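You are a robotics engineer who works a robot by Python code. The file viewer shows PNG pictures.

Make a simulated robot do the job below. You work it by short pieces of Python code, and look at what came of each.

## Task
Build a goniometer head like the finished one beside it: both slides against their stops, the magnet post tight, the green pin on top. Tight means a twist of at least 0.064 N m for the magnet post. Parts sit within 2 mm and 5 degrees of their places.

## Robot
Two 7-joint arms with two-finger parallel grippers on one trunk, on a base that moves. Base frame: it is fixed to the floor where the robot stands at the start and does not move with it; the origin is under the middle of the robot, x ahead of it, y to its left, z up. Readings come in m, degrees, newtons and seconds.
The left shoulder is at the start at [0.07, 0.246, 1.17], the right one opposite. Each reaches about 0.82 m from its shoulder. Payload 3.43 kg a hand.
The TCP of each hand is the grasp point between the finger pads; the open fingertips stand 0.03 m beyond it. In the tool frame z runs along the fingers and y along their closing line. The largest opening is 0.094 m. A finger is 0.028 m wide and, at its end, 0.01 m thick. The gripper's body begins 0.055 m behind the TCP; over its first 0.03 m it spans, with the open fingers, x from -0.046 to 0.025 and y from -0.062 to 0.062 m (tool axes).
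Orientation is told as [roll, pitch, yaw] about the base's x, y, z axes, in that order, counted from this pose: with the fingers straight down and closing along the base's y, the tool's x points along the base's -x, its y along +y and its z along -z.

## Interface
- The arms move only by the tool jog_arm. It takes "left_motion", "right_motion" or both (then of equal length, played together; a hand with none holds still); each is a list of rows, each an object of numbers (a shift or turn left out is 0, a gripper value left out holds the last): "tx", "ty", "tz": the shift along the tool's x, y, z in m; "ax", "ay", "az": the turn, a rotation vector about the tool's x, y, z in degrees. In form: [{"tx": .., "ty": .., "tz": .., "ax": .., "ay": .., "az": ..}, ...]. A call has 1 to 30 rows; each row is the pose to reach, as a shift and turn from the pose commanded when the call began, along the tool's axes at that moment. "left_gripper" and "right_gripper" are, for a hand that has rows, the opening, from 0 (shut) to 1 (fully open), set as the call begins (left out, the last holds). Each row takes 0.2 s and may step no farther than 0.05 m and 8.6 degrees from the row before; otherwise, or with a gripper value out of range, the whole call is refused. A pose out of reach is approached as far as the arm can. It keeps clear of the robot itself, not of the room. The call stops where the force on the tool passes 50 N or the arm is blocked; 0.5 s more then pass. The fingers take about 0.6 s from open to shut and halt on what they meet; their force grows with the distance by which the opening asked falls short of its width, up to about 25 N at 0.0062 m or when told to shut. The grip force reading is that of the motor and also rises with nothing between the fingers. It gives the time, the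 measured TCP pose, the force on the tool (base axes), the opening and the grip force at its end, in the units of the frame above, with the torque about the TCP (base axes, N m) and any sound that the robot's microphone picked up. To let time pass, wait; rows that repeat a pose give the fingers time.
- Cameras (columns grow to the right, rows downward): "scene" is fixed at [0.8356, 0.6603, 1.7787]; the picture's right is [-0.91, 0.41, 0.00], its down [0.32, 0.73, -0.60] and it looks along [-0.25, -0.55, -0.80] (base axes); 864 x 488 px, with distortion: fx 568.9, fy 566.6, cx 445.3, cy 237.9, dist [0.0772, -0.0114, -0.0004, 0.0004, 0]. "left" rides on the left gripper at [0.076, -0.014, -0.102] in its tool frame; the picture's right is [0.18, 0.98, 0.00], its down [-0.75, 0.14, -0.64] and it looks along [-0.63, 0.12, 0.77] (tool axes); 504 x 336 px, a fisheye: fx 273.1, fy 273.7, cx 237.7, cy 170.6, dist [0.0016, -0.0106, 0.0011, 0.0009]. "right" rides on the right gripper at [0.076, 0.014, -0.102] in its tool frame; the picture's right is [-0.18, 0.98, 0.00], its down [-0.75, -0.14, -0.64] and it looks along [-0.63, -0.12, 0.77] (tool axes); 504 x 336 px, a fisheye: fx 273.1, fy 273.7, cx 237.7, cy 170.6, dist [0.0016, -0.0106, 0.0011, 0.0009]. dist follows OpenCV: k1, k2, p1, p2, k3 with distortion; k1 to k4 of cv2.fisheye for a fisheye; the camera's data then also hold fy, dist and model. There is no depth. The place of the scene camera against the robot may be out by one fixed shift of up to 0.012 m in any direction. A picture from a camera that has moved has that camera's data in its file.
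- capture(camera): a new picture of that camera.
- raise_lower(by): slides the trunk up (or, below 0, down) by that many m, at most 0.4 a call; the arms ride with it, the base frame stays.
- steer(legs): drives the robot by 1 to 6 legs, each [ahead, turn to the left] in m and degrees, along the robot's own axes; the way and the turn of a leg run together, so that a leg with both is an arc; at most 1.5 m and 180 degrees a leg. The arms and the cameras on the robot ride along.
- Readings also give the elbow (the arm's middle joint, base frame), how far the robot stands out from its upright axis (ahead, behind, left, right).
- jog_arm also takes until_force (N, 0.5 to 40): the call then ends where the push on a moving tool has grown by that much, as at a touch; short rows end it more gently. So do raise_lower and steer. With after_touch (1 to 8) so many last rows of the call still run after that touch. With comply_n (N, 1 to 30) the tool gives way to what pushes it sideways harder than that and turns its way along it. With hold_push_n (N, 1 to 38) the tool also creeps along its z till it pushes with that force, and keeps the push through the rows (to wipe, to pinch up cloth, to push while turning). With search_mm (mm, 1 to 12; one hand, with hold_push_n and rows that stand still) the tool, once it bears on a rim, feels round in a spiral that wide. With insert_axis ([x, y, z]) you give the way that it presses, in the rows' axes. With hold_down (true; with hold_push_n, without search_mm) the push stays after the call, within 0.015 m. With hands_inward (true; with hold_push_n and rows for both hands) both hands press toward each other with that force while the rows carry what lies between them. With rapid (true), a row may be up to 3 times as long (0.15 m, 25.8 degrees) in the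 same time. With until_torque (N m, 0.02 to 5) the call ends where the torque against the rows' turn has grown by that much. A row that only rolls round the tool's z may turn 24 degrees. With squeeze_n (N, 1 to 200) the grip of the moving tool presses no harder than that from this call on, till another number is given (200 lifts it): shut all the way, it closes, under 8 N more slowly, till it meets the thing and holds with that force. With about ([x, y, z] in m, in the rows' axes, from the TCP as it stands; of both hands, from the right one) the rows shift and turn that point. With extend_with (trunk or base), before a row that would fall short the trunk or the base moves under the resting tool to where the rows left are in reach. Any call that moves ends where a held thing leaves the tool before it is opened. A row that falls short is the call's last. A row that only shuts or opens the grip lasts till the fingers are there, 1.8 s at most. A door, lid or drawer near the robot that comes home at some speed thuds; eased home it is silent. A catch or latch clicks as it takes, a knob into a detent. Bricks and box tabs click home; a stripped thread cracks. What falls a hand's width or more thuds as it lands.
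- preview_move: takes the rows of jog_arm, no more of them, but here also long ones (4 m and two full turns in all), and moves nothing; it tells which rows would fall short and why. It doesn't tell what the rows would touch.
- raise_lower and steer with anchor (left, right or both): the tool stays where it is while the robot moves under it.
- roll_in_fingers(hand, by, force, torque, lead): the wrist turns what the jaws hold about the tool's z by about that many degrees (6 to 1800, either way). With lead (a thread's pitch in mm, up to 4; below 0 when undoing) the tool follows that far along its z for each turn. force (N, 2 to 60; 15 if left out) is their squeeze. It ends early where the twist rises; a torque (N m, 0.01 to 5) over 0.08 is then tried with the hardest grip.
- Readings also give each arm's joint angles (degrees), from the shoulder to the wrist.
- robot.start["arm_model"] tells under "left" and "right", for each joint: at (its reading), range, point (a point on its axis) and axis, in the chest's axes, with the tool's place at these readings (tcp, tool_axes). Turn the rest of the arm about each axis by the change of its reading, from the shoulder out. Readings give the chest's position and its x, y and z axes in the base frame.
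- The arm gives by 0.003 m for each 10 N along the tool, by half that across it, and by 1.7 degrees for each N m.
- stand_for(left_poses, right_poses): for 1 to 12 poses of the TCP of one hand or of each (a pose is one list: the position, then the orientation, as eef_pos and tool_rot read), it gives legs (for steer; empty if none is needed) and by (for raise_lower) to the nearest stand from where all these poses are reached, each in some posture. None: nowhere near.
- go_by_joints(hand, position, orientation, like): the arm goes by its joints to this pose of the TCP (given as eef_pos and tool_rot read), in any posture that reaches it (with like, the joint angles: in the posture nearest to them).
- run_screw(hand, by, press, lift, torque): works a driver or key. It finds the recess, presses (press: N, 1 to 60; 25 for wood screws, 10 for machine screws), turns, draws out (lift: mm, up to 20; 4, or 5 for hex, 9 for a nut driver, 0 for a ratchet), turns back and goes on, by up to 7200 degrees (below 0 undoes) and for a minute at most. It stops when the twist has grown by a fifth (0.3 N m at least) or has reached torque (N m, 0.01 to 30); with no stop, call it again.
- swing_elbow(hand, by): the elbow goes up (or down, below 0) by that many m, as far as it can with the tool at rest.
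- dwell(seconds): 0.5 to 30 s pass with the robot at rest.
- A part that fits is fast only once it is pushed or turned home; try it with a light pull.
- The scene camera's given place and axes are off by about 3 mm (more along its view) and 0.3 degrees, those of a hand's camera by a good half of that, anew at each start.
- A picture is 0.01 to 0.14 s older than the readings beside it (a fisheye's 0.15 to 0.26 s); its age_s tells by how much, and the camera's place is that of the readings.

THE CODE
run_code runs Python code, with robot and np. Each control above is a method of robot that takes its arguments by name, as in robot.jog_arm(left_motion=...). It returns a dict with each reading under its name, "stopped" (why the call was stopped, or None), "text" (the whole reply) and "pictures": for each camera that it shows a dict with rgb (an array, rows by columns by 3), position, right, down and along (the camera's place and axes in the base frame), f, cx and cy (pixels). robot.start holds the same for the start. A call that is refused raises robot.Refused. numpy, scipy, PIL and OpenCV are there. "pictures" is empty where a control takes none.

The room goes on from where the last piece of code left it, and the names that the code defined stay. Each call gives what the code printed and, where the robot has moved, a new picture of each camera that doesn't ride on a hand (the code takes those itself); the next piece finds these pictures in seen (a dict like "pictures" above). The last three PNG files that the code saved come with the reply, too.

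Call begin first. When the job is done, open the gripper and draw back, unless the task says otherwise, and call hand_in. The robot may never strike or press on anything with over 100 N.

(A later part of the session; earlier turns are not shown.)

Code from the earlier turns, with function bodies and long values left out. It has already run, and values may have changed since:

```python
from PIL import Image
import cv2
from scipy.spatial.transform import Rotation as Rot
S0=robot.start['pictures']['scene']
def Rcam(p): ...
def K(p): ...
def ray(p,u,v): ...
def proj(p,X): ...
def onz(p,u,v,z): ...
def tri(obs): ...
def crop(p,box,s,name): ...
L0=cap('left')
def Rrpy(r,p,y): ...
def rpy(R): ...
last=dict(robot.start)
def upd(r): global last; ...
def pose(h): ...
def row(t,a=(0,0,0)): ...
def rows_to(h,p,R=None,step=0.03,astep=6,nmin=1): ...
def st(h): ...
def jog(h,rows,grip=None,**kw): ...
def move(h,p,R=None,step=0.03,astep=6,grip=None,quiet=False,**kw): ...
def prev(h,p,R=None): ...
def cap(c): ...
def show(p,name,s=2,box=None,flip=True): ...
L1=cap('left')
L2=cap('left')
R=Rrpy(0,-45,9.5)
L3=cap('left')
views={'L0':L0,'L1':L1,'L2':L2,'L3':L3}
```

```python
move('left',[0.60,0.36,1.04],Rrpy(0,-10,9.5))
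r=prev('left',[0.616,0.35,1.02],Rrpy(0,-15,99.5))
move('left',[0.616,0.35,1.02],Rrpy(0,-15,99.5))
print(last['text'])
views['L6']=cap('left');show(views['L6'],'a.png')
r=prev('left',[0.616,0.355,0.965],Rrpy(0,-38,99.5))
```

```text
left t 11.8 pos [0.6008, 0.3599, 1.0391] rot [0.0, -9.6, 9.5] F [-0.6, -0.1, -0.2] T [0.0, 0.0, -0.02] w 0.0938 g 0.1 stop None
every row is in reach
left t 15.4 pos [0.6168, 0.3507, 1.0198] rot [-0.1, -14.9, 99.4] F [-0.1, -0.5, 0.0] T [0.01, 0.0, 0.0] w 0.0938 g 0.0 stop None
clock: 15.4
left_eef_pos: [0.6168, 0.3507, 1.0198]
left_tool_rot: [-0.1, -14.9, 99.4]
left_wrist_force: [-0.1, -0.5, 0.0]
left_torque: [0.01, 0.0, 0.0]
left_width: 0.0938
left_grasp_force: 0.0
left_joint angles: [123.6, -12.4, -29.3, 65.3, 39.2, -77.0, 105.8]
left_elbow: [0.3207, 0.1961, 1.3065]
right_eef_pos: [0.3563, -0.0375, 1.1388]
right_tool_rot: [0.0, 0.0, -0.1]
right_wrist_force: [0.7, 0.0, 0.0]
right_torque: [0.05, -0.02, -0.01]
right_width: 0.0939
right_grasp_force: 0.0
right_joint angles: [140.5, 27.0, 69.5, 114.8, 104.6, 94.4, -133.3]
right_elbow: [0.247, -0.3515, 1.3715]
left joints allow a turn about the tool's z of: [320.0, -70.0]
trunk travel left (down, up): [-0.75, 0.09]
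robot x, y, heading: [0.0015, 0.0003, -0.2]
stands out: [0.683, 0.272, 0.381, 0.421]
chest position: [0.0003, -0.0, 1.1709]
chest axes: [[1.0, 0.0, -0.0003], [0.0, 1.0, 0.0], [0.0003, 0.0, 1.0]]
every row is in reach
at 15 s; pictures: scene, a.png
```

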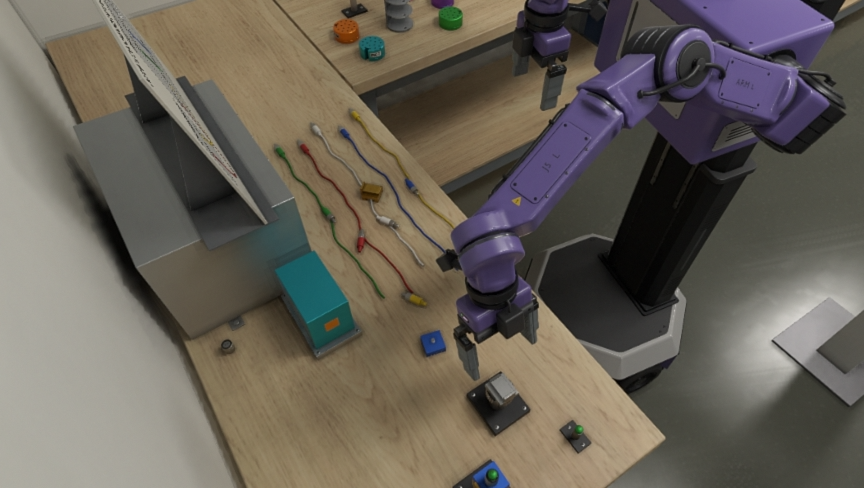

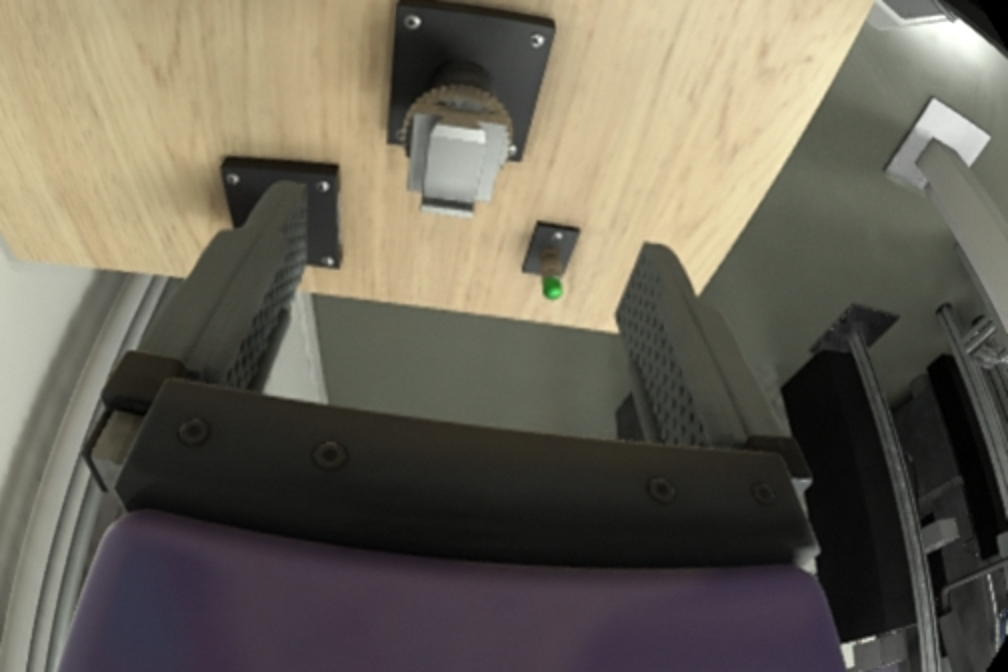

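```python
move('left',[0.614,0.362,0.96],Rrpy(0,-38,99.5),step=0.015)
views['L7']=cap('left');show(views['L7'],'a.png')
crop(views['L7'],(180,30,290,150),8,'b.png')
move('left',[0.612,0.375,0.975],Rrpy(0,0,99.5),step=0.015)
views['L8']=cap('left');crop(views['L8'],(170,0,310,140),7,'c.png')
```

```text
left t 16.8 pos [0.6146, 0.3611, 0.9583] rot [-0.2, -37.8, 99.9] F [1.0, -0.6, 0.4] T [-0.01, -0.02, 0.0] w 0.0938 g 0.0 stop None
left t 18.7 pos [0.611, 0.3767, 0.9761] rot [-0.2, -0.3, 99.3] F [-0.6, 0.8, -0.8] T [0.0, 0.0, -0.02] w 0.0938 g 0.2 stop None
at 19 s; pictures: scene, a.png, b.png, c.png
```

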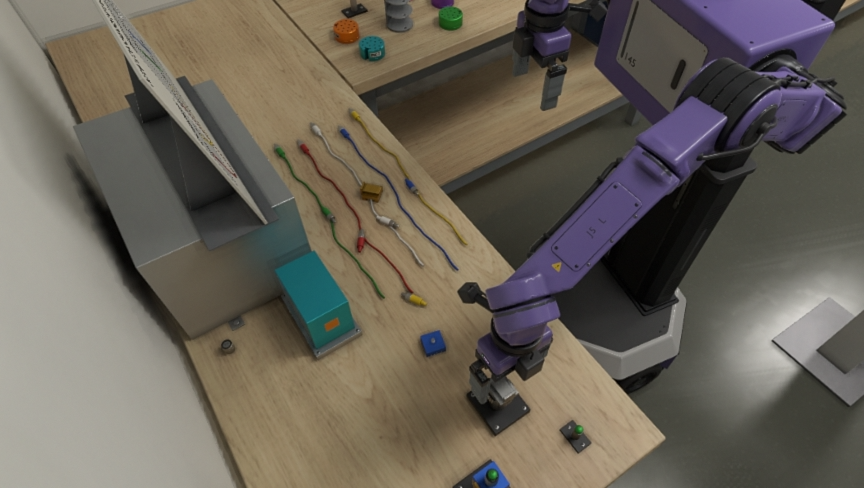

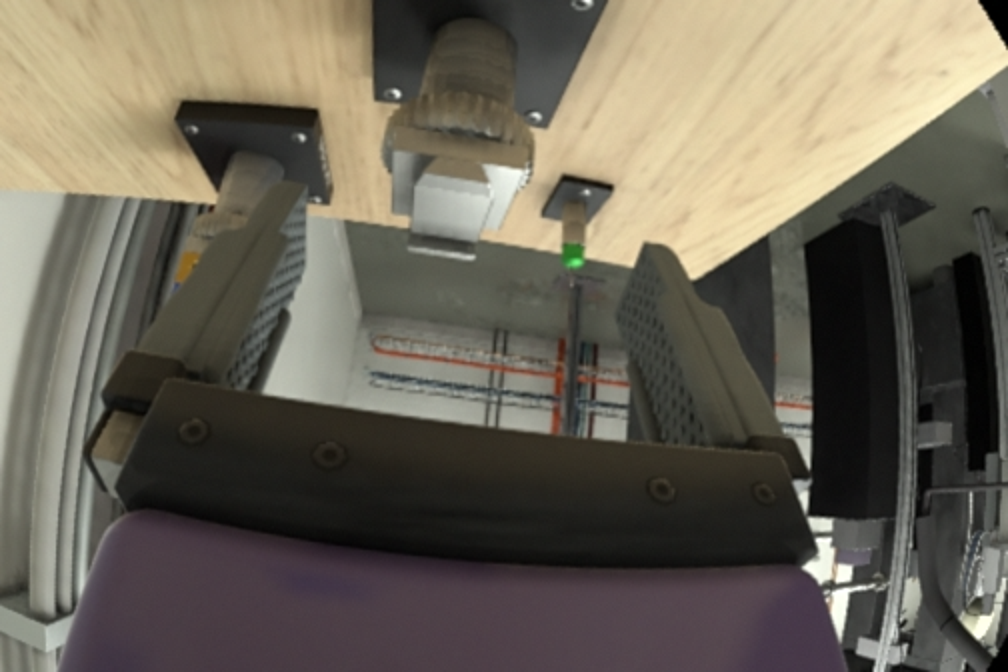

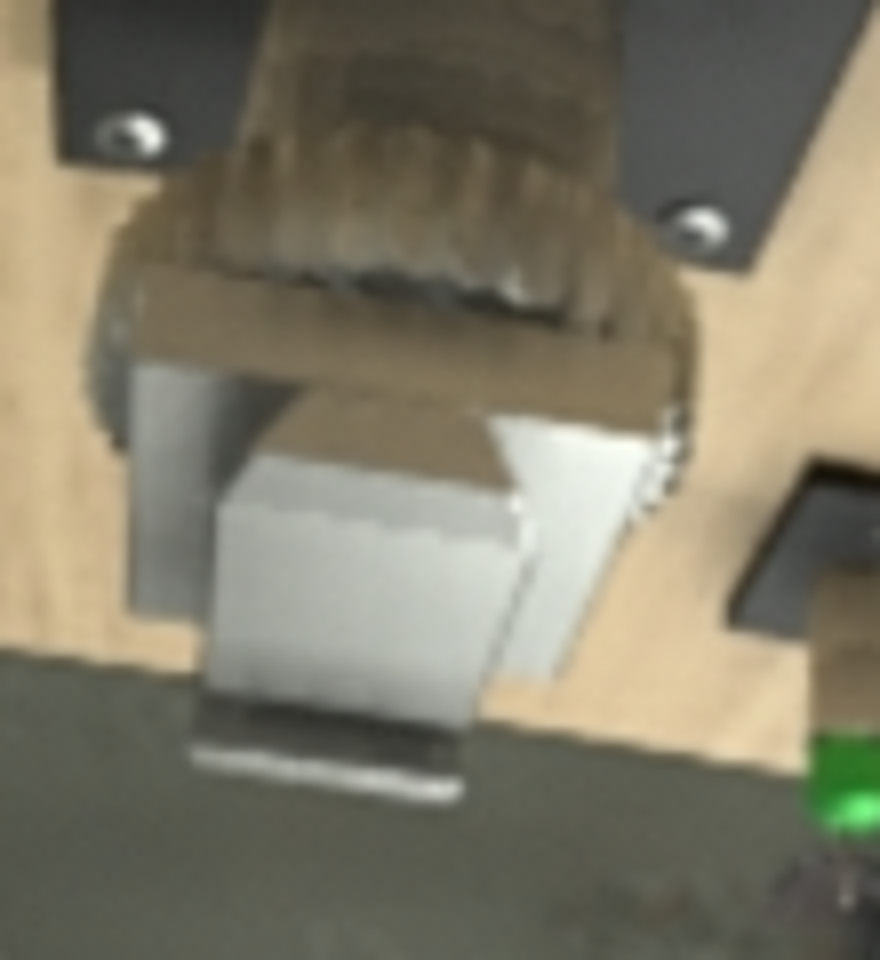

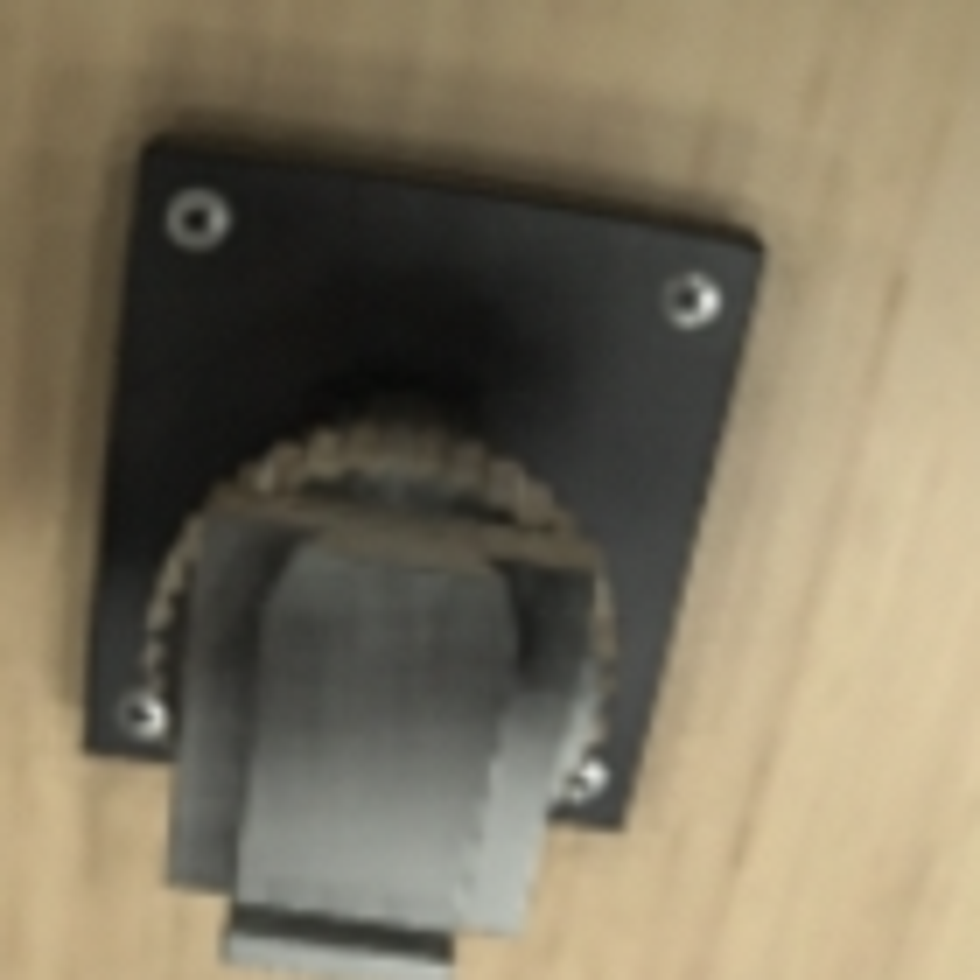

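```python
L0['tool']=(np.array(robot.start['left_eef_pos']),Rrpy(*robot.start['left_tool_rot']))
for k,p in views.items():
    tp,tR=p['tool']; print(k,(tR.T@(p['position']-tp)).round(4),(tR.T@Rcam(p)).T.round(3).ravel())
def rect(p,z,x0,x1,y0,y1,res):
    xs=np.arange(x0,x1,res);ys=np.arange(y0,y1,res)
    # image: rows = x decreasing, cols = y decreasing (as seen from the robot)
    X,Y=np.meshgrid(xs[::-1],ys[::-1],indexing='ij')
    P=np.c_[X.ravel(),Y.ravel(),np.full(X.size,z)]
    uv=proj(p,P).astype(np.float32)
    return cv2.remap(p['rgb'],uv[:,0].reshape(X.shape),uv[:,1].reshape(X.shape),cv2.INTER_CUBIC),X,Y
ims=[rect(views[k],0.86,0.45,0.8,0.2,0.58,0.001)[0] for k in ['L0','L1','L2','L4','L5','L6','L7','L8']]
Image.fromarray(np.vstack([np.hstack(ims[:4]),np.hstack(ims[4:])])).save('a.png')
```

```text
L0 [ 0.0765 -0.013  -0.1034] [ 0.181  0.983 -0.001 -0.754  0.139 -0.642 -0.631  0.117  0.767]
L1 [ 0.0767 -0.013  -0.0997] [ 0.184  0.983 -0.    -0.755  0.141 -0.641 -0.63   0.118  0.768]
L2 [ 0.0755 -0.0132 -0.101 ] [ 0.183  0.983  0.001 -0.752  0.14  -0.645 -0.634  0.117  0.765]
L3 [ 0.0776 -0.0149 -0.1029] [ 0.185  0.983  0.001 -0.753  0.142 -0.642 -0.632  0.118  0.766]
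L4 [ 0.077  -0.0128 -0.1027] [ 0.184  0.983  0.    -0.753  0.141 -0.642 -0.631  0.118  0.767]
L5 [ 0.0763 -0.0135 -0.101 ] [ 0.182  0.983  0.002 -0.754  0.141 -0.641 -0.631  0.115  0.767]
L6 [ 0.0764 -0.0141 -0.1021] [ 0.186  0.983 -0.001 -0.753  0.142 -0.642 -0.631  0.12   0.767]
L7 [ 0.0759 -0.0135 -0.1036] [ 0.185  0.983  0.002 -0.753  0.143 -0.642 -0.632  0.117  0.766]
L8 [ 0.0763 -0.0144 -0.1038] [ 0.185  0.983  0.001 -0.754  0.143 -0.641 -0.63   0.118  0.767]
at 19 s; pictures: a.png
```

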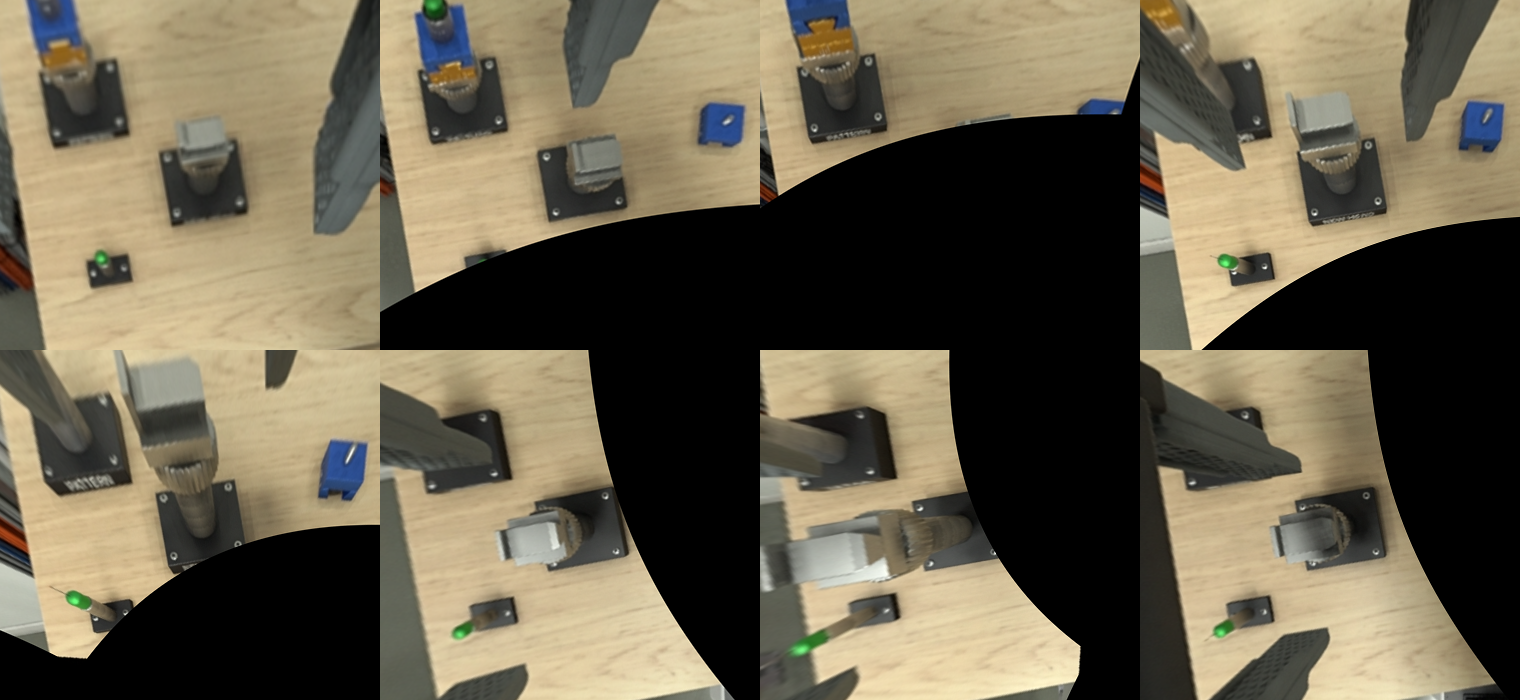

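```python
from scipy.optimize import least_squares
def h2(u,v): return ((u+.5)/2-.5,(v+.5)/2-.5)
def hc(u,v,x0,y0,s): return (x0+(u+.5)/s-.5,y0+(v+.5)/s-.5)
OBS={'A':{'L0':hc(145,263,170,70,6),'L1':hc(192,131,110,0,8),'L4':h2(397,92),'L6':h2(537,40),'L8':hc(691,299,170,0,7)},
'B':{'L0':hc(362,263,170,70,6),'L1':hc(612,156,110,0,8),'L4':h2(557,120),'L5':h2(596,38),'L6':h2(513,149),'L7':hc(693,230,180,30,8),'L8':hc(582,777,170,0,7)},
'C':{'L0':hc(363,425,170,70,6),'L1':hc(574,510,110,0,8),'L5':h2(553,128),'L7':hc(131,137,180,30,8),'L8':hc(143,716,170,0,7)},
'D':{'L4':h2(387,199),'L5':h2(399,102),'L6':h2(412,21),'L8':hc(198,219,170,0,7)},
'PA':{'L0':hc(490,538,170,70,6),'L1':hc(241,159,180,80,8),'L2':h2(417,51),'L4':h2(579,293),'L5':h2(608,194),'L6':h2(323,185),'L7':h2(299,137)},
'PB':{'L0':hc(684,538,170,70,6),'L1':hc(631,218,180,80,8),'L2':h2(552,75),'L5':h2(718,220),'L6':h2(328,261)},
'PC':{'L2':hc(511,188,190,50,7),'L3':h2(574,64)},
'PD':{'L0':hc(484,664,170,70,6),'L1':hc(203,447,180,80,8),'L2':hc(100,121,190,50,7),'L3':h2(423,35),'L4':h2(549,351),'L5':h2(575,238),'L6':h2(232,178),'L7':h2(191,129)},
'HA':{'L0':hc(585,125,170,70,6),'L4':h2(731,65),'L6':h2(557,235),'L7':h2(585,191)}}
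M_p=np.array([0.0764,-0.0138,-0.1022]); 
M_R=Rot.from_matrix(np.mean([p['tool'][1].T@Rcam(p) for p in views.values()],0)).as_matrix()
def corr(p,x,usetool=False):
    q=dict(p)
    if usetool: tp,tR=p['tool']; Rc=tR@M_R; pc=tp+tR@M_p
    else: Rc=Rcam(p); pc=p['position']
    q['position']=pc+Rc@x[:3]; Rn=Rc@Rot.from_rotvec(x[3:6]).as_matrix()
    q['right'],q['down'],q['along']=Rn.T; return q
names=list(OBS)
X0=np.array([tri([(views[k],*uv) for k,uv in OBS[n].items()])[0] for n in names])
for ut in (False,True):
    def res(x):
        V={k:corr(p,x,ut) for k,p in views.items()}; P=x[6:].reshape(-1,3); o=[]
        for n,X in zip(names,P):
            for k,uv in OBS[n].items(): o+=list(proj(V[k],X)[0]-uv)
        return np.r_[o,x[:3]/0.002*0.3,x[3:6]/0.003*0.3]
    s=least_squares(res,np.r_[np.zeros(6),X0.ravel()],x_scale=0.001)
    print(ut,'rms',np.sqrt(np.mean(s.fun[:-6]**2)),'mount',(s.x[:3]*1000).round(2),np.degrees(s.x[3:6]).round(3))
    print(dict(zip(names,s.x[6:].reshape(-1,3).round(4).tolist())))
```

```text
False rms 0.8282799416530227 mount [ 0.64  1.1  -4.64] [-0.244  0.045 -0.004]
{'A': [0.5973, 0.3414, 0.8628], 'B': [0.5861, 0.4041, 0.8647], 'C': [0.642, 0.4137, 0.8659], 'D': [0.6532, 0.351, 0.8654], 'PA': [0.6771, 0.4611, 0.8662], 'PB': [0.6649, 0.5231, 0.8683], 'PC': [0.7254, 0.5355, 0.8626], 'PD': [0.7317, 0.4704, 0.867], 'HA': [0.533, 0.4591, 0.8557]}
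True rms 0.9757476719384737 mount [-0.05 -0.52 -4.2 ] [-0.255  0.266 -0.131]
{'A': [0.5976, 0.3404, 0.8617], 'B': [0.5865, 0.4034, 0.8628], 'C': [0.6421, 0.4131, 0.8641], 'D': [0.6532, 0.3503, 0.8644], 'PA': [0.677, 0.4607, 0.8643], 'PB': [0.6643, 0.523, 0.8665], 'PC': [0.7133, 0.5307, 0.8715], 'PD': [0.7319, 0.4707, 0.8651], 'HA': [0.5331, 0.4585, 0.853]}
at 19 s; pictures: none, as the robot has not moved
```

```python
vk=list(views)
def res(x):
    V={k:corr(corr(views[k],x),x[6+6*i:12+6*i]) for i,k in enumerate(vk)}; n0=6+6*len(vk); P=x[n0:].reshape(-1,3); o=[]
    for n,X in zip(names,P):
        for k,uv in OBS[n].items(): o+=list(proj(V[k],X)[0]-uv)
    e=x[6:n0].reshape(-1,6)
    zz=P[:8,2]-P[:8,2].mean()
    return np.r_[o,x[:3]/0.002*0.3,x[3:6]/0.003*0.3,(e[:,:3]/0.0008*0.3).ravel(),(e[:,3:]/0.003*0.3).ravel(),zz/0.0002*0.3]
s=least_squares(res,np.r_[np.zeros(6+6*len(vk)),X0.ravel()],x_scale=0.001)
n0=6+6*len(vk); no=sum(len(v) for v in OBS.values())*2
print('rms',np.sqrt(np.mean(s.fun[:no]**2)),'mount',(s.x[:3]*1000).round(2),np.degrees(s.x[3:6]).round(3))
for i,k in enumerate(vk): print(k,(s.x[6+6*i:9+6*i]*1000).round(2),np.degrees(s.x[9+6*i:12+6*i]).round(2), 'tool-cam',(Rcam(views[k]).T@(views[k]['tool'][0]+views[k]['tool'][1]@M_p-views[k]['position'])*1000).round(2))
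print(dict(zip(names,s.x[n0:].reshape(-1,3).round(4).tolist())))
i=0
for n in names:
    for k in OBS[n]: print(n,k,s.fun[i:i+2].round(1),end='; '); i+=2
```

```text
rms 0.2168377963229858 mount [ 1.11  1.55 -1.99] [0.03  0.01  0.058]
L0 [ 0.15  0.29 -0.06] [-0.16  0.07 -0.04] tool-cam [-0.84 -0.79  0.9 ]
L1 [-0.03  0.02 -0.21] [ 0.02  0.05 -0.09] tool-cam [-0.83  1.69 -1.84]
L2 [-0.05 -0.65 -0.45] [ 0.1   0.05 -0.08] tool-cam [-0.39 -0.01 -1.56]
L3 [ 0.38 -0.32 -0.22] [ 0.08  0.1  -0.02] tool-cam [0.88 0.63 1.42]
L4 [-0.54  0.39  0.58] [-0.23  0.   -0.19] tool-cam [-1.12 -0.07  0.64]
L5 [ 0.32 -0.38  0.29] [ 0.39  0.22 -0.07] tool-cam [-0.31  0.63 -0.99]
L6 [-0.12  0.25  0.01] [-0.17 -0.51  0.57] tool-cam [ 0.3   0.16 -0.04]
L7 [ 0.2   0.78 -0.47] [-0.03 -0.02  0.03] tool-cam [-0.17 -1.34  0.73]
L8 [-0.13 -0.12  0.22] [ 0.03  0.06 -0.05] tool-cam [ 0.62 -0.95  1.23]
{'A': [0.5974, 0.3421, 0.8654], 'B': [0.5861, 0.4044, 0.8654], 'C': [0.641, 0.4142, 0.8655], 'D': [0.6526, 0.3519, 0.8654], 'PA': [0.6768, 0.4616, 0.8655], 'PB': [0.6658, 0.5242, 0.8654], 'PC': [0.7209, 0.5342, 0.8655], 'PD': [0.7317, 0.4712, 0.8656], 'HA': [0.5345, 0.4584, 0.8573]}
A L0 [-0.   0.3]; A L1 [-0. -0.]; A L4 [0.1 0.2]; A L6 [ 0.4 -0. ]; A L8 [-0.1  0. ]; B L0 [ 0.1 -0. ]; B L1 [-0.2 -0.1]; B L4 [-0.1 -0.5]; B L5 [-0.1  0.2]; B L6 [-1.   0.2]; B L7 [0.4 0.2]; B L8 [0.  0.1]; C L0 [ 0.2 -0.2]; C L1 [0.  0.2]; C L5 [0. 0.]; C L7 [-0.2  0.1]; C L8 [ 0.3 -0.2]; D L4 [0.2 0.2]; D L5 [-0.1  0.2]; D L6 [ 0.5 -0.2]; D L8 [-0.3  0.1]; PA L0 [-0.  -0.2]; PA L1 [ 0.  -0.1]; PA L2 [ 0.  -0.1]; PA L4 [-0.3  0.1]; PA L5 [ 0.3 -0.1]; PA L6 [-0.1  0.1]; PA L7 [-0.2 -0.1]; PB L0 [-0.   0.2]; PB L1 [0. 0.]; PB L2 [-0.1 -0.4]; PB L5 [0.2 0.3]; PB L6 [-0.3 -0. ]; PC L2 [-0.1  0.2]; PC L3 [ 0.1 -0.2]; PD L0 [-0.1  0.3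]; PD L1 [0.1 0. ]; PD L2 [0.1 0.2]; PD L3 [-0.   0.1]; PD L4 [0.2 0.1]; PD L5 [-0.1 -0.8]; PD L6 [ 0.1 -0.3]; PD L7 [ 0. -0.]; HA L0 [-0.1 -0.2]; HA L4 [-0.1  0. ]; HA L6 [-0.   0.3]; HA L7 [-0.  -0.1];
at 19 s; pictures: none, as the robot has not moved
```

```python
MP={'left':np.array([0.0764,-0.0138,-0.1022]),'right':np.array([0.0764,0.0138,-0.1022])}
MR={'left':M_R,'right':np.diag([1,-1,1.])@M_R@np.diag([-1,1,1.])}
samples=[]
def cap(c):
    r=robot.capture(camera=c); upd(r); p=r['pictures'][c]
    if c!='scene':
        p['rd']=(np.array(last[c+'_eef_pos'],float),Rrpy(*last[c+'_tool_rot']))
        U,_,Vt=np.linalg.svd(Rcam(p)); Rc=U@Vt; p['right'],p['down'],p['along']=Rc.T
        tR=Rc@MR[c].T; p['tool']=(p['position']-tR@MP[c],tR); p['hand']=c
        if c=='left': samples.append((p['rd'][1].T@(p['position']-p['rd'][0]),p['rd'][1].T@Rc))
    return p
def pose(h): return cap(h)['tool']
def st(h):
    p,R=pose(h)
    print(h,'t',last['clock'],'pos',p.round(4),'rot',rpy(R).round(2),'rd',last[h+'_eef_pos'],'F',last[h+'_wrist_force'],'T',last[h+'_torque'],'w',last[h+'_width'],'g',last[h+'_grasp_force'],'stop',last['stopped'])
move('left',[0.63,0.30,1.02],Rrpy(0,0,99.5))
move('left',[0.665,0.225,0.95],Rrpy(0,0,99.5))
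views['L9']=cap('left');show(views['L9'],'a.png')
move('left',[0.66,0.23,0.97],Rrpy(0,0,50))
views['L10']=cap('left')
move('left',[0.655,0.232,0.93],Rrpy(0,0,0))
views['L11']=cap('left');show(views['L11'],'b.png')
move('left',[0.655,0.232,0.91],Rrpy(0,-25,-5),step=0.01)
views['L12']=cap('left');show(views['L12'],'c.png')
```

```text
left t 19.8 pos [0.6306 0.3002 1.0189] rot [ 0.2   0.13 99.26] rd [0.6295, 0.2986, 1.02] F [-0.4, 0.4, -0.6] T [0.03, 0.01, 0.01] w 0.0938 g 0.1 stop None
left t 21.1 pos [0.6637 0.2245 0.9492] rot [-0.11 -0.12 99.63] rd [0.6654, 0.2235, 0.9509] F [0.1, 0.1, 0.1] T [0.03, 0.02, 0.02] w 0.0938 g 0.0 stop None
left t 23.5 pos [0.6626 0.2295 0.9707] rot [-4.000e-02  6.000e-02  4.994e+01] rd [0.6618, 0.229, 0.9717] F [0.2, 0.0, 0.5] T [-0.03, 0.02, -0.01] w 0.0938 g 0.1 stop None
left t 25.7 pos [0.6522 0.2311 0.93  ] rot [ 0.01  0.06 -0.07] rd [0.6525, 0.2319, 0.9303] F [0.4, 0.1, -0.3] T [-0.01, 0.02, 0.01] w 0.0938 g 0.2 stop None
left t 27.1 pos [0.6551 0.2322 0.9111] rot [  0.11 -24.71  -4.96] rd [0.6561, 0.2309, 0.9108] F [0.0, -0.9, -0.2] T [-0.01, 0.0, 0.0] w 0.0938 g 0.0 stop None
at 27 s; pictures: scene, a.png, b.png, c.png
```

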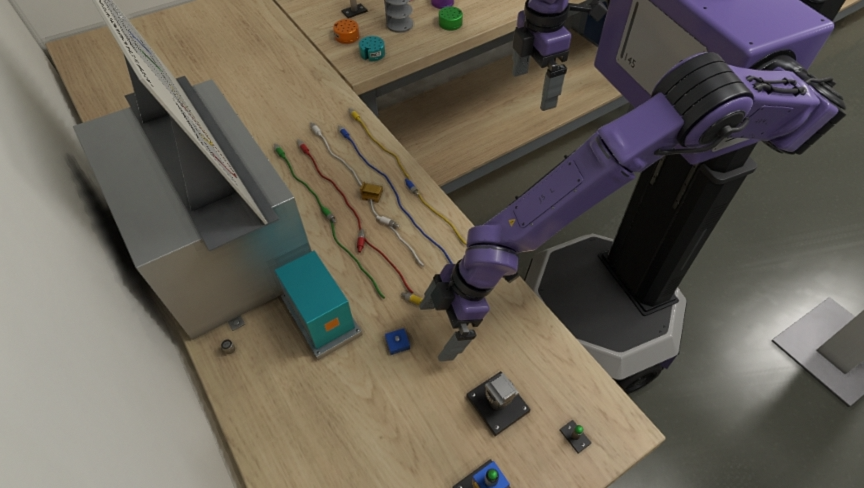

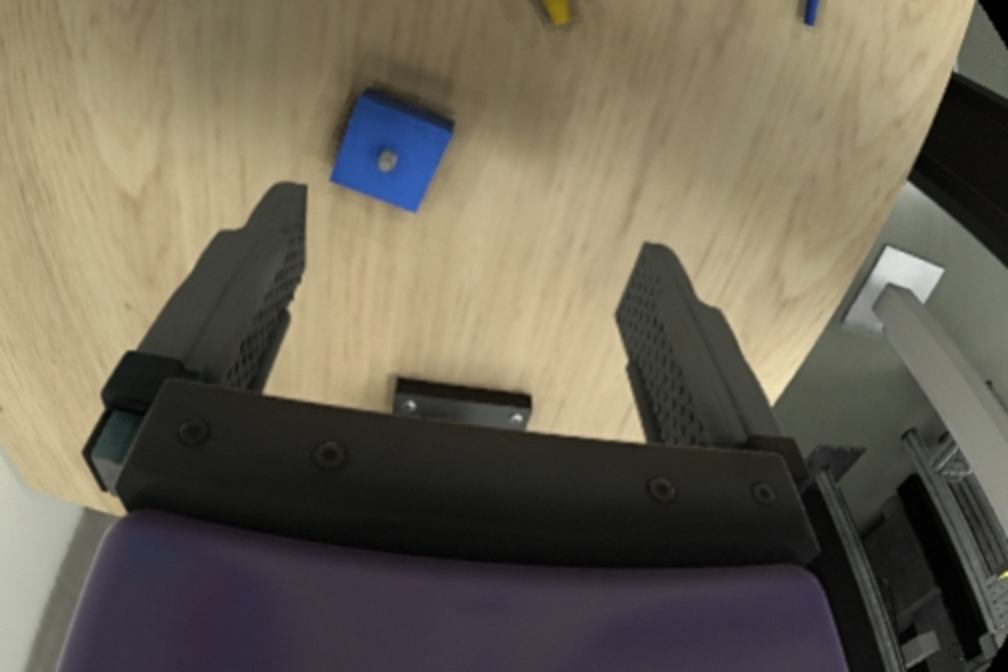

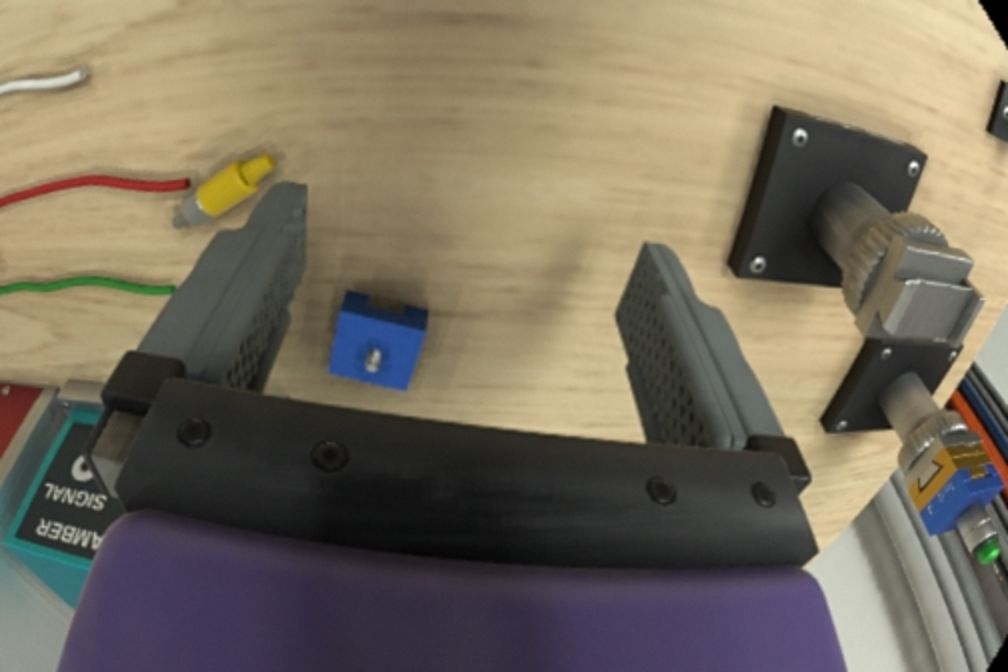

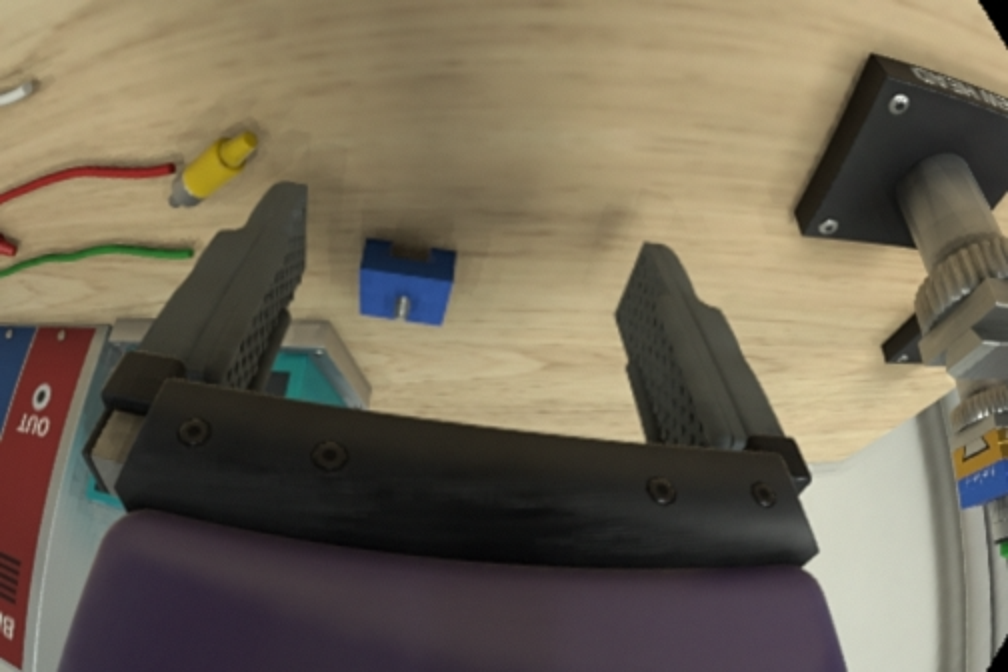

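```python
def bluec(p,z=0.866):
    rgb=p['rgb'].astype(int); m=((rgb[...,2]>rgb[...,0]+50)&(rgb[...,2]>rgb[...,1]+30)).astype(np.uint8)
    n,l,s_,c=cv2.connectedComponentsWithStats(m)
    o=[]
    for i in range(1,n):
        if s_[i,4]>150:
            X=onz(p,*c[i],z)
            if 0.55<X[0]<0.85 and 0.1<X[1]<0.33:o.append((X.round(4),s_[i,4]))
    return o
for k,p in views.items(): print(k,bluec(p))
print('S0',bluec(S0)); S1=cap('scene'); print('S1',bluec(S1))
print(last['text'])
show(views['L10'],'a.png')
```

```text
L0 []
L1 [(array([0.6725, 0.2409, 0.866 ]), np.int32(490))]
L2 [(array([0.6874, 0.2437, 0.866 ]), np.int32(192))]
L3 []
L4 [(array([0.6681, 0.2403, 0.866 ]), np.int32(877))]
L5 [(array([0.6689, 0.2408, 0.866 ]), np.int32(966))]
L6 []
L7 []
L8 []
L9 [(array([0.6955, 0.2264, 0.866 ]), np.int32(2058))]
L10 [(array([0.7268, 0.2071, 0.866 ]), np.int32(988))]
L11 [(array([0.7236, 0.2032, 0.866 ]), np.int32(1272))]
L12 [(array([0.727 , 0.2067, 0.866 ]), np.int32(917))]
S0 [(array([0.6691, 0.2304, 0.866 ]), np.int32(319))]
S1 [(array([0.7259, 0.2013, 0.866 ]), np.int32(262))]
taken
at 27 s; pictures: a.png
```

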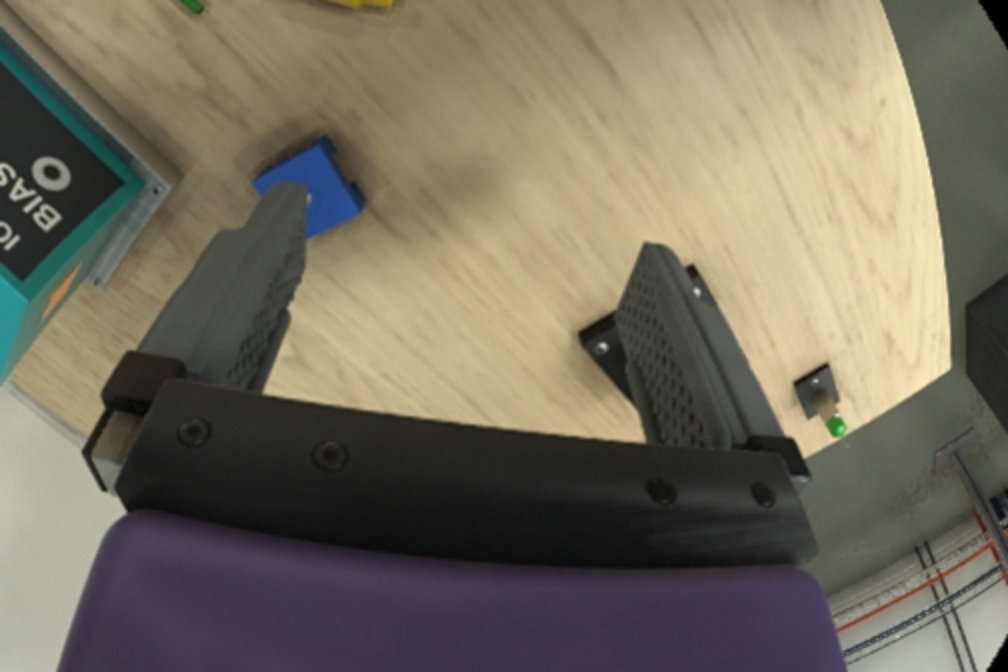

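```python
from scipy import ndimage as ndi
def woodmask(p):
    a=cv2.GaussianBlur(p['rgb'].astype(np.float32),(0,0),1.0); r,g,b=a[...,0],a[...,1],a[...,2]
    m=(r>95)&(r-b>0.17*r)&(r-b<0.45*r)&(r-g>0.03*r)&(r-g<0.2*r)
    m=ndi.binary_opening(m,iterations=3)
    return ndi.binary_erosion(m,iterations=4)
RES=0.0007
def rectg(p,z,box):
    xs=np.arange(box[0],box[1],RES);ys=np.arange(box[2],box[3],RES)
    X,Y=np.meshgrid(xs,ys,indexing='ij')
    uv=proj(p,np.c_[X.ravel(),Y.ravel(),np.full(X.size,z)]).astype(np.float32)
    mx,my=uv[:,0].reshape(X.shape),uv[:,1].reshape(X.shape)
    g=np.log(p['rgb'].astype(np.float32).sum(2)+5)
    I=cv2.remap(g,mx,my,cv2.INTER_CUBIC); m=cv2.remap(woodmask(p).astype(np.float32),mx,my,cv2.INTER_LINEAR)>0.99
    dist=np.sqrt((X-p['position'][0])**2+(Y-p['position'][1])**2+(z-p['position'][2])**2)
    m&=(dist**2/(p['position'][2]-z)<0.55)
    mf=m.astype(np.float32)
    def bl(s): return cv2.GaussianBlur(I*mf,(0,0),s)/np.maximum(cv2.GaussianBlur(mf,(0,0),s),1e-3)
    return (bl(1.5)-bl(5))*mf,m
def matches(V,z,box,W=24,S=6):
    Rr={k:rectg(p,z,box) for k,p in V.items()}; out=[]; ks=list(V)
    H,Wd=next(iter(Rr.values()))[0].shape
    for i in range(W+S,H-W-S,W):
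        for j in range(W+S,Wd-W-S,W):
            ok=[k for k in ks if Rr[k][1][i-W-S//2:i+W+S//2,j-W-S//2:j+W+S//2].all()]
            for a in range(len(ok)):
                for b in range(a+1,len(ok)):
                    A=Rr[ok[a]][0][i-W:i+W,j-W:j+W];B=Rr[ok[b]][0][i-W-S:i+W+S,j-W-S:j+W+S]
                    c=cv2.matchTemplate(B,A,cv2.TM_CCOEFF_NORMED); u,v=np.unravel_index(c.argmax(),c.shape)
                    if c[u,v]<0.75 or not(0<u<2*S and 0<v<2*S):continue
                    g=np.array([c[u+1,v]-c[u-1,v],c[u,v+1]-c[u,v-1]])/2
                    Hs=-np.array([[c[u+1,v]+c[u-1,v]-2*c[u,v],0],[0,c[u,v+1]+c[u,v-1]-2*c[u,v]]])
                    Hs[0,1]=Hs[1,0]=-(c[u+1,v+1]+c[u-1,v-1]-c[u+1,v-1]-c[u-1,v+1])/4
                    if np.linalg.eigvalsh(Hs)[0]<0.003:continue
                    d=np.array([u-S,v-S])+np.linalg.solve(Hs,g)
                    Pa=np.array([box[0]+(i-.5)*RES,box[2]+(j-.5)*RES,z]);Pb=Pa+np.r_[d*RES,0]
                    out.append((ok[a],ok[b],proj(V[ok[a]],Pa)[0],proj(V[ok[b]],Pb)[0],np.linalg.cholesky(Hs/0.1).T))
    return out
def camrays(p,uv):
    n=cv2.fisheye.undistortPoints(np.array(uv,float).reshape(-1,1,2),K(p),np.array(p['dist'],float))[:,0]
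    return np.c_[n,np.ones(len(n))]
def BA(V,MM,x0,z0,sp=None,sr=None):
    ks=list(V); ia=np.array([ks.index(m[0]) for m in MM]); ib=np.array([ks.index(m[1]) for m in MM])
    p0=V[ks[0]]; ra=camrays(p0,[m[2] for m in MM]); rb=camrays(p0,[m[3] for m in MM]); Lw=np.array([m[4] for m in MM])
    def res(x):
        Q=[corr(V[k],x) for k in ks]
        if sp: Q=[corr(q,x[7+6*i:13+6*i]) for i,q in enumerate(Q)]
        P=np.array([q['position'] for q in Q]);Rs=np.array([Rcam(q) for q in Q])
        def hit(i,r):
            d=np.einsum('nij,nj->ni',Rs[i],r); return P[i,:2]+d[:,:2]*((x[6]-P[i,2])/d[:,2])[:,None]
        e=np.einsum('nij,nj->ni',Lw,hit(ia,ra)-hit(ib,rb))/0.0003
        o=np.r_[e.ravel(),x[:3]/0.002,x[3:6]/0.003]
        if sp: E=x[7:].reshape(-1,6); o=np.r_[o,(E[:,:3]/sp).ravel(),(E[:,3:]/sr).ravel()]
        return o
    s=least_squares(res,np.r_[x0,z0,np.zeros(6*len(ks) if sp else 0)],x_scale=0.001,loss='soft_l1')
    print('n',len(MM),'rms',np.sqrt(np.mean(s.fun[:2*len(MM)]**2)).round(3),'med',np.median(abs(s.fun[:2*len(MM)])).round(3),'mount',(s.x[:3]*1000).round(2),np.degrees(s.x[3:6]).round(3),'z',s.x[6].round(5))
    return s.x
xm=np.array([1.1,1.5,-2,0,0,0])/1000; zt=0.854
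for it in range(2):
    MM=matches({k:corr(p,xm) for k,p in views.items()},zt,(0.42,0.9,0.05,0.6))
    x=BA(views,MM,xm,zt); xm=x[:6];zt=x[6]
x=BA(views,MM,xm,zt,0.0005,0.002)
for i,k in enumerate(views): print(k,sum((m[0]==k)or(m[1]==k) for m in MM),(x[7+6*i:10+6*i]*1000).round(2),np.degrees(x[10+6*i:13+6*i]).round(2))
```

```text
n 459 rms 5.409 med 2.288 mount [ 3.57  0.71 -4.87] [-0.126 -0.188 -0.396] z 0.85188
n 539 rms 5.42 med 2.415 mount [ 3.63 -0.48 -4.85] [-0.197 -0.136 -0.449] z 0.85039
n 539 rms 0.394 med 0.216 mount [ 2.29  0.83 -2.21] [0.122 0.021 0.003] z 0.84957
L0 103 [ 0.03  0.19 -0.09] [-0.13  0.01  0.04]
L1 100 [-0.03  0.42  0.72] [0.02 0.01 0.01]
L2 33 [ 0.28 -0.48 -0.41] [ 0.11  0.06 -0.  ]
L3 0 [-0. -0. -0.] [-0.  0. -0.]
L4 74 [-0.96 -0.14  1.63] [-0.12 -0.12  0.06]
L5 27 [ 0.25  0.07 -0.13] [0.74 0.05 0.05]
L6 115 [1.77 0.01 0.57] [-0.16 -0.99  0.62]
L7 84 [-0.19  1.11 -0.28] [ 0.31 -0.19  0.18]
L8 154 [-0.21 -0.72  1.38] [-0.16 -0.13 -0.06]
L9 82 [-1.35 -0.36 -0.34] [ 0.02 -0.01 -0.07]
L10 173 [ 0.39 -0.81  0.02] [ 0.07  0.26 -0.15]
L11 72 [ 0.24  0.16 -1.04] [-0.38  0.71 -1.88]
L12 61 [-0.1   1.44 -0.47] [ 0.72  0.09 -0.03]
at 27 s; pictures: none, as the robot has not moved
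```

```python
def rest(t=0.6): return upd(robot.dwell(seconds=t))
_move=move
def move(h,p,R=None,step=0.03,astep=6,grip=None,quiet=False,**kw):
    r=_move(h,p,R,step,astep,grip,True,**kw); s_=r['stopped']
    rest(); last['stopped']=s_
    if not quiet: st(h)
    return r
old=views; views={}
def V(name,h='left'):
    views[name]=cap(h); return views[name]
rest();V('a0')
move('left',[0.63,0.25,0.99],Rrpy(0,-10,0));V('a1')
move('left',[0.62,0.28,1.0],Rrpy(0,0,-50));V('a2')
move('left',[0.61,0.385,1.0],Rrpy(0,0,-80.5));V('a3')
move('left',[0.605,0.395,0.975],Rrpy(0,-25,-80.5),step=0.015);V('a4')
show(views['a3'],'a.png');show(views['a4'],'b.png')
print(last['left_joint angles'])
```

```text
left t 29.4 pos [0.6289 0.2507 0.9904] rot [ 2.100e-01 -1.032e+01  1.000e-02] rd [0.6293, 0.2493, 0.9911] F [-0.7, -0.5, -1.0] T [0.03, -0.01, 0.0] w 0.0938 g 0.0 stop None
left t 32.1 pos [0.6218 0.2789 0.9976] rot [  0.12  -0.11 -50.  ] rd [0.6217, 0.2794, 0.9979] F [0.2, -0.5, -0.3] T [0.01, -0.02, 0.01] w 0.0938 g 0.0 stop None
left t 34.5 pos [0.6079 0.3858 1.0013] rot [-2.000e-02 -1.200e-01 -8.038e+01] rd [0.6084, 0.3858, 1.0005] F [0.6, -1.0, -0.7] T [0.02, 0.01, 0.0] w 0.0938 g 0.1 stop None
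left t 36.6 pos [0.6058 0.3951 0.9743] rot [  0.   -25.28 -80.57] rd [0.607, 0.3942, 0.9751] F [-0.1, 0.3, -0.9] T [0.0, -0.01, 0.02] w 0.0938 g 0.0 stop None
[115.9, 45.8, 34.4, 59.5, -4.0, -81.8, -68.0]
at 37 s; pictures: scene, a.png, b.png
```

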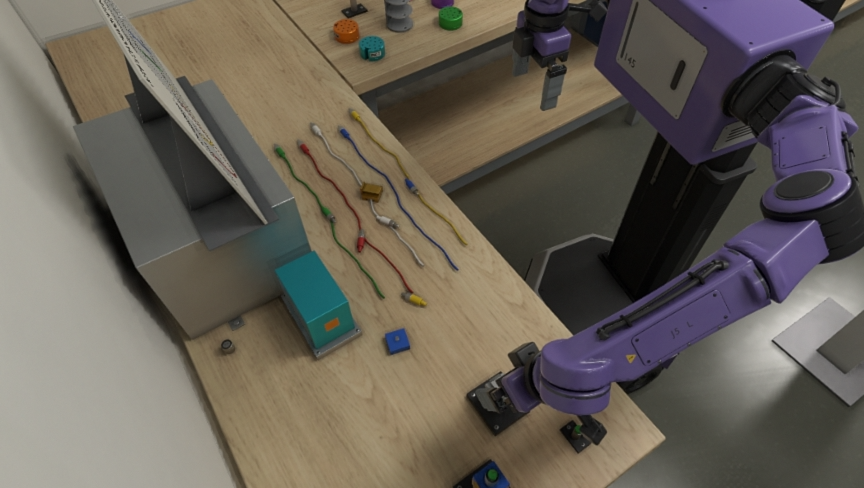

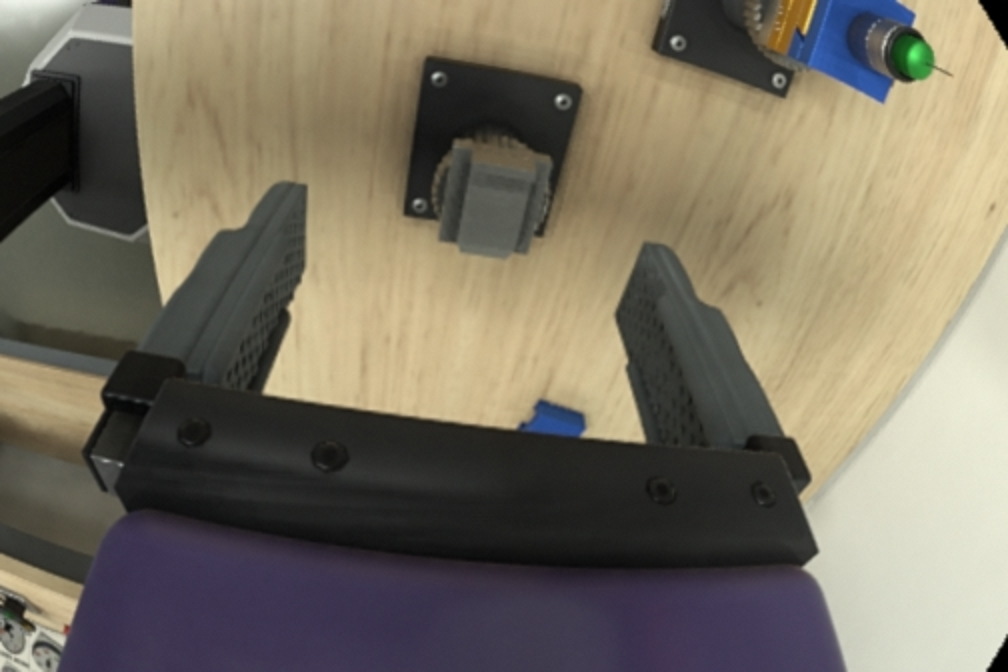

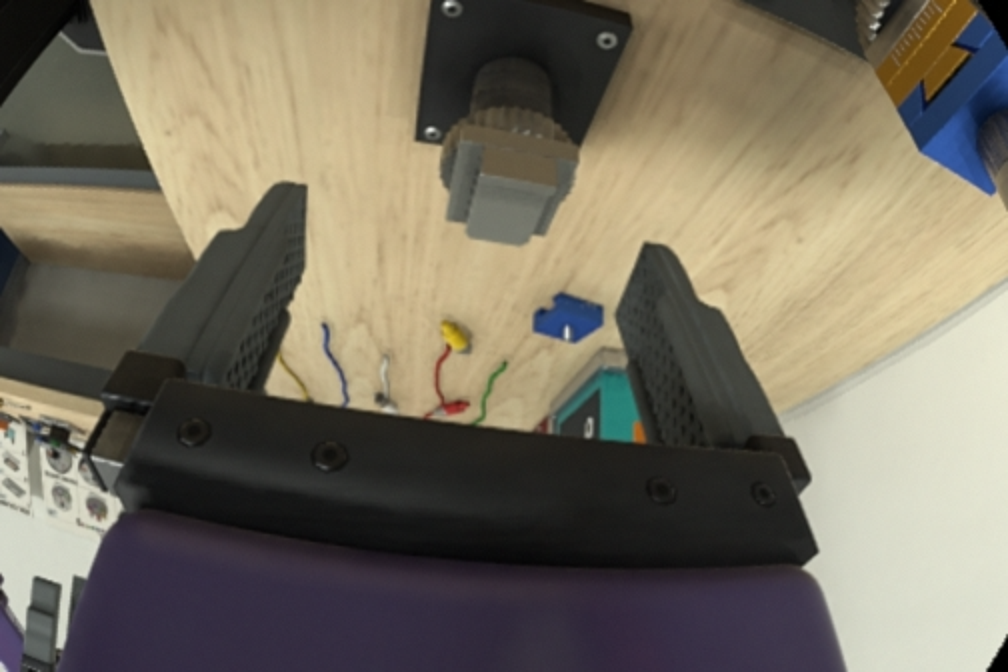

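```python
move('left',[0.605,0.395,1.07],Rrpy(0,-10,-80.5));V('a5')
prev('left',[0.68,0.50,1.07],Rrpy(0,0,-130))
```

```text
left t 38.5 pos [0.6062 0.3943 1.0706] rot [ -0.16 -10.03 -80.46] rd [0.6056, 0.3936, 1.0704] F [0.0, 0.0, -0.5] T [0.02, -0.01, -0.02] w 0.0938 g 0.0 stop None
left hand would fall short: row 4, 5, 6 (row 4: the arm is stretched; short by 0.012 m and 4.0 degrees; no clear posture reaches the last pose from here; it does with the base 0.1 m ahead and 0.0 to the left; it does with the tool turned by [23.0, -19.0, 0.0] degrees about the base axes; with extend_with the robot looks for a place from which the rows are in reach)
at 38 s; pictures: scene
```

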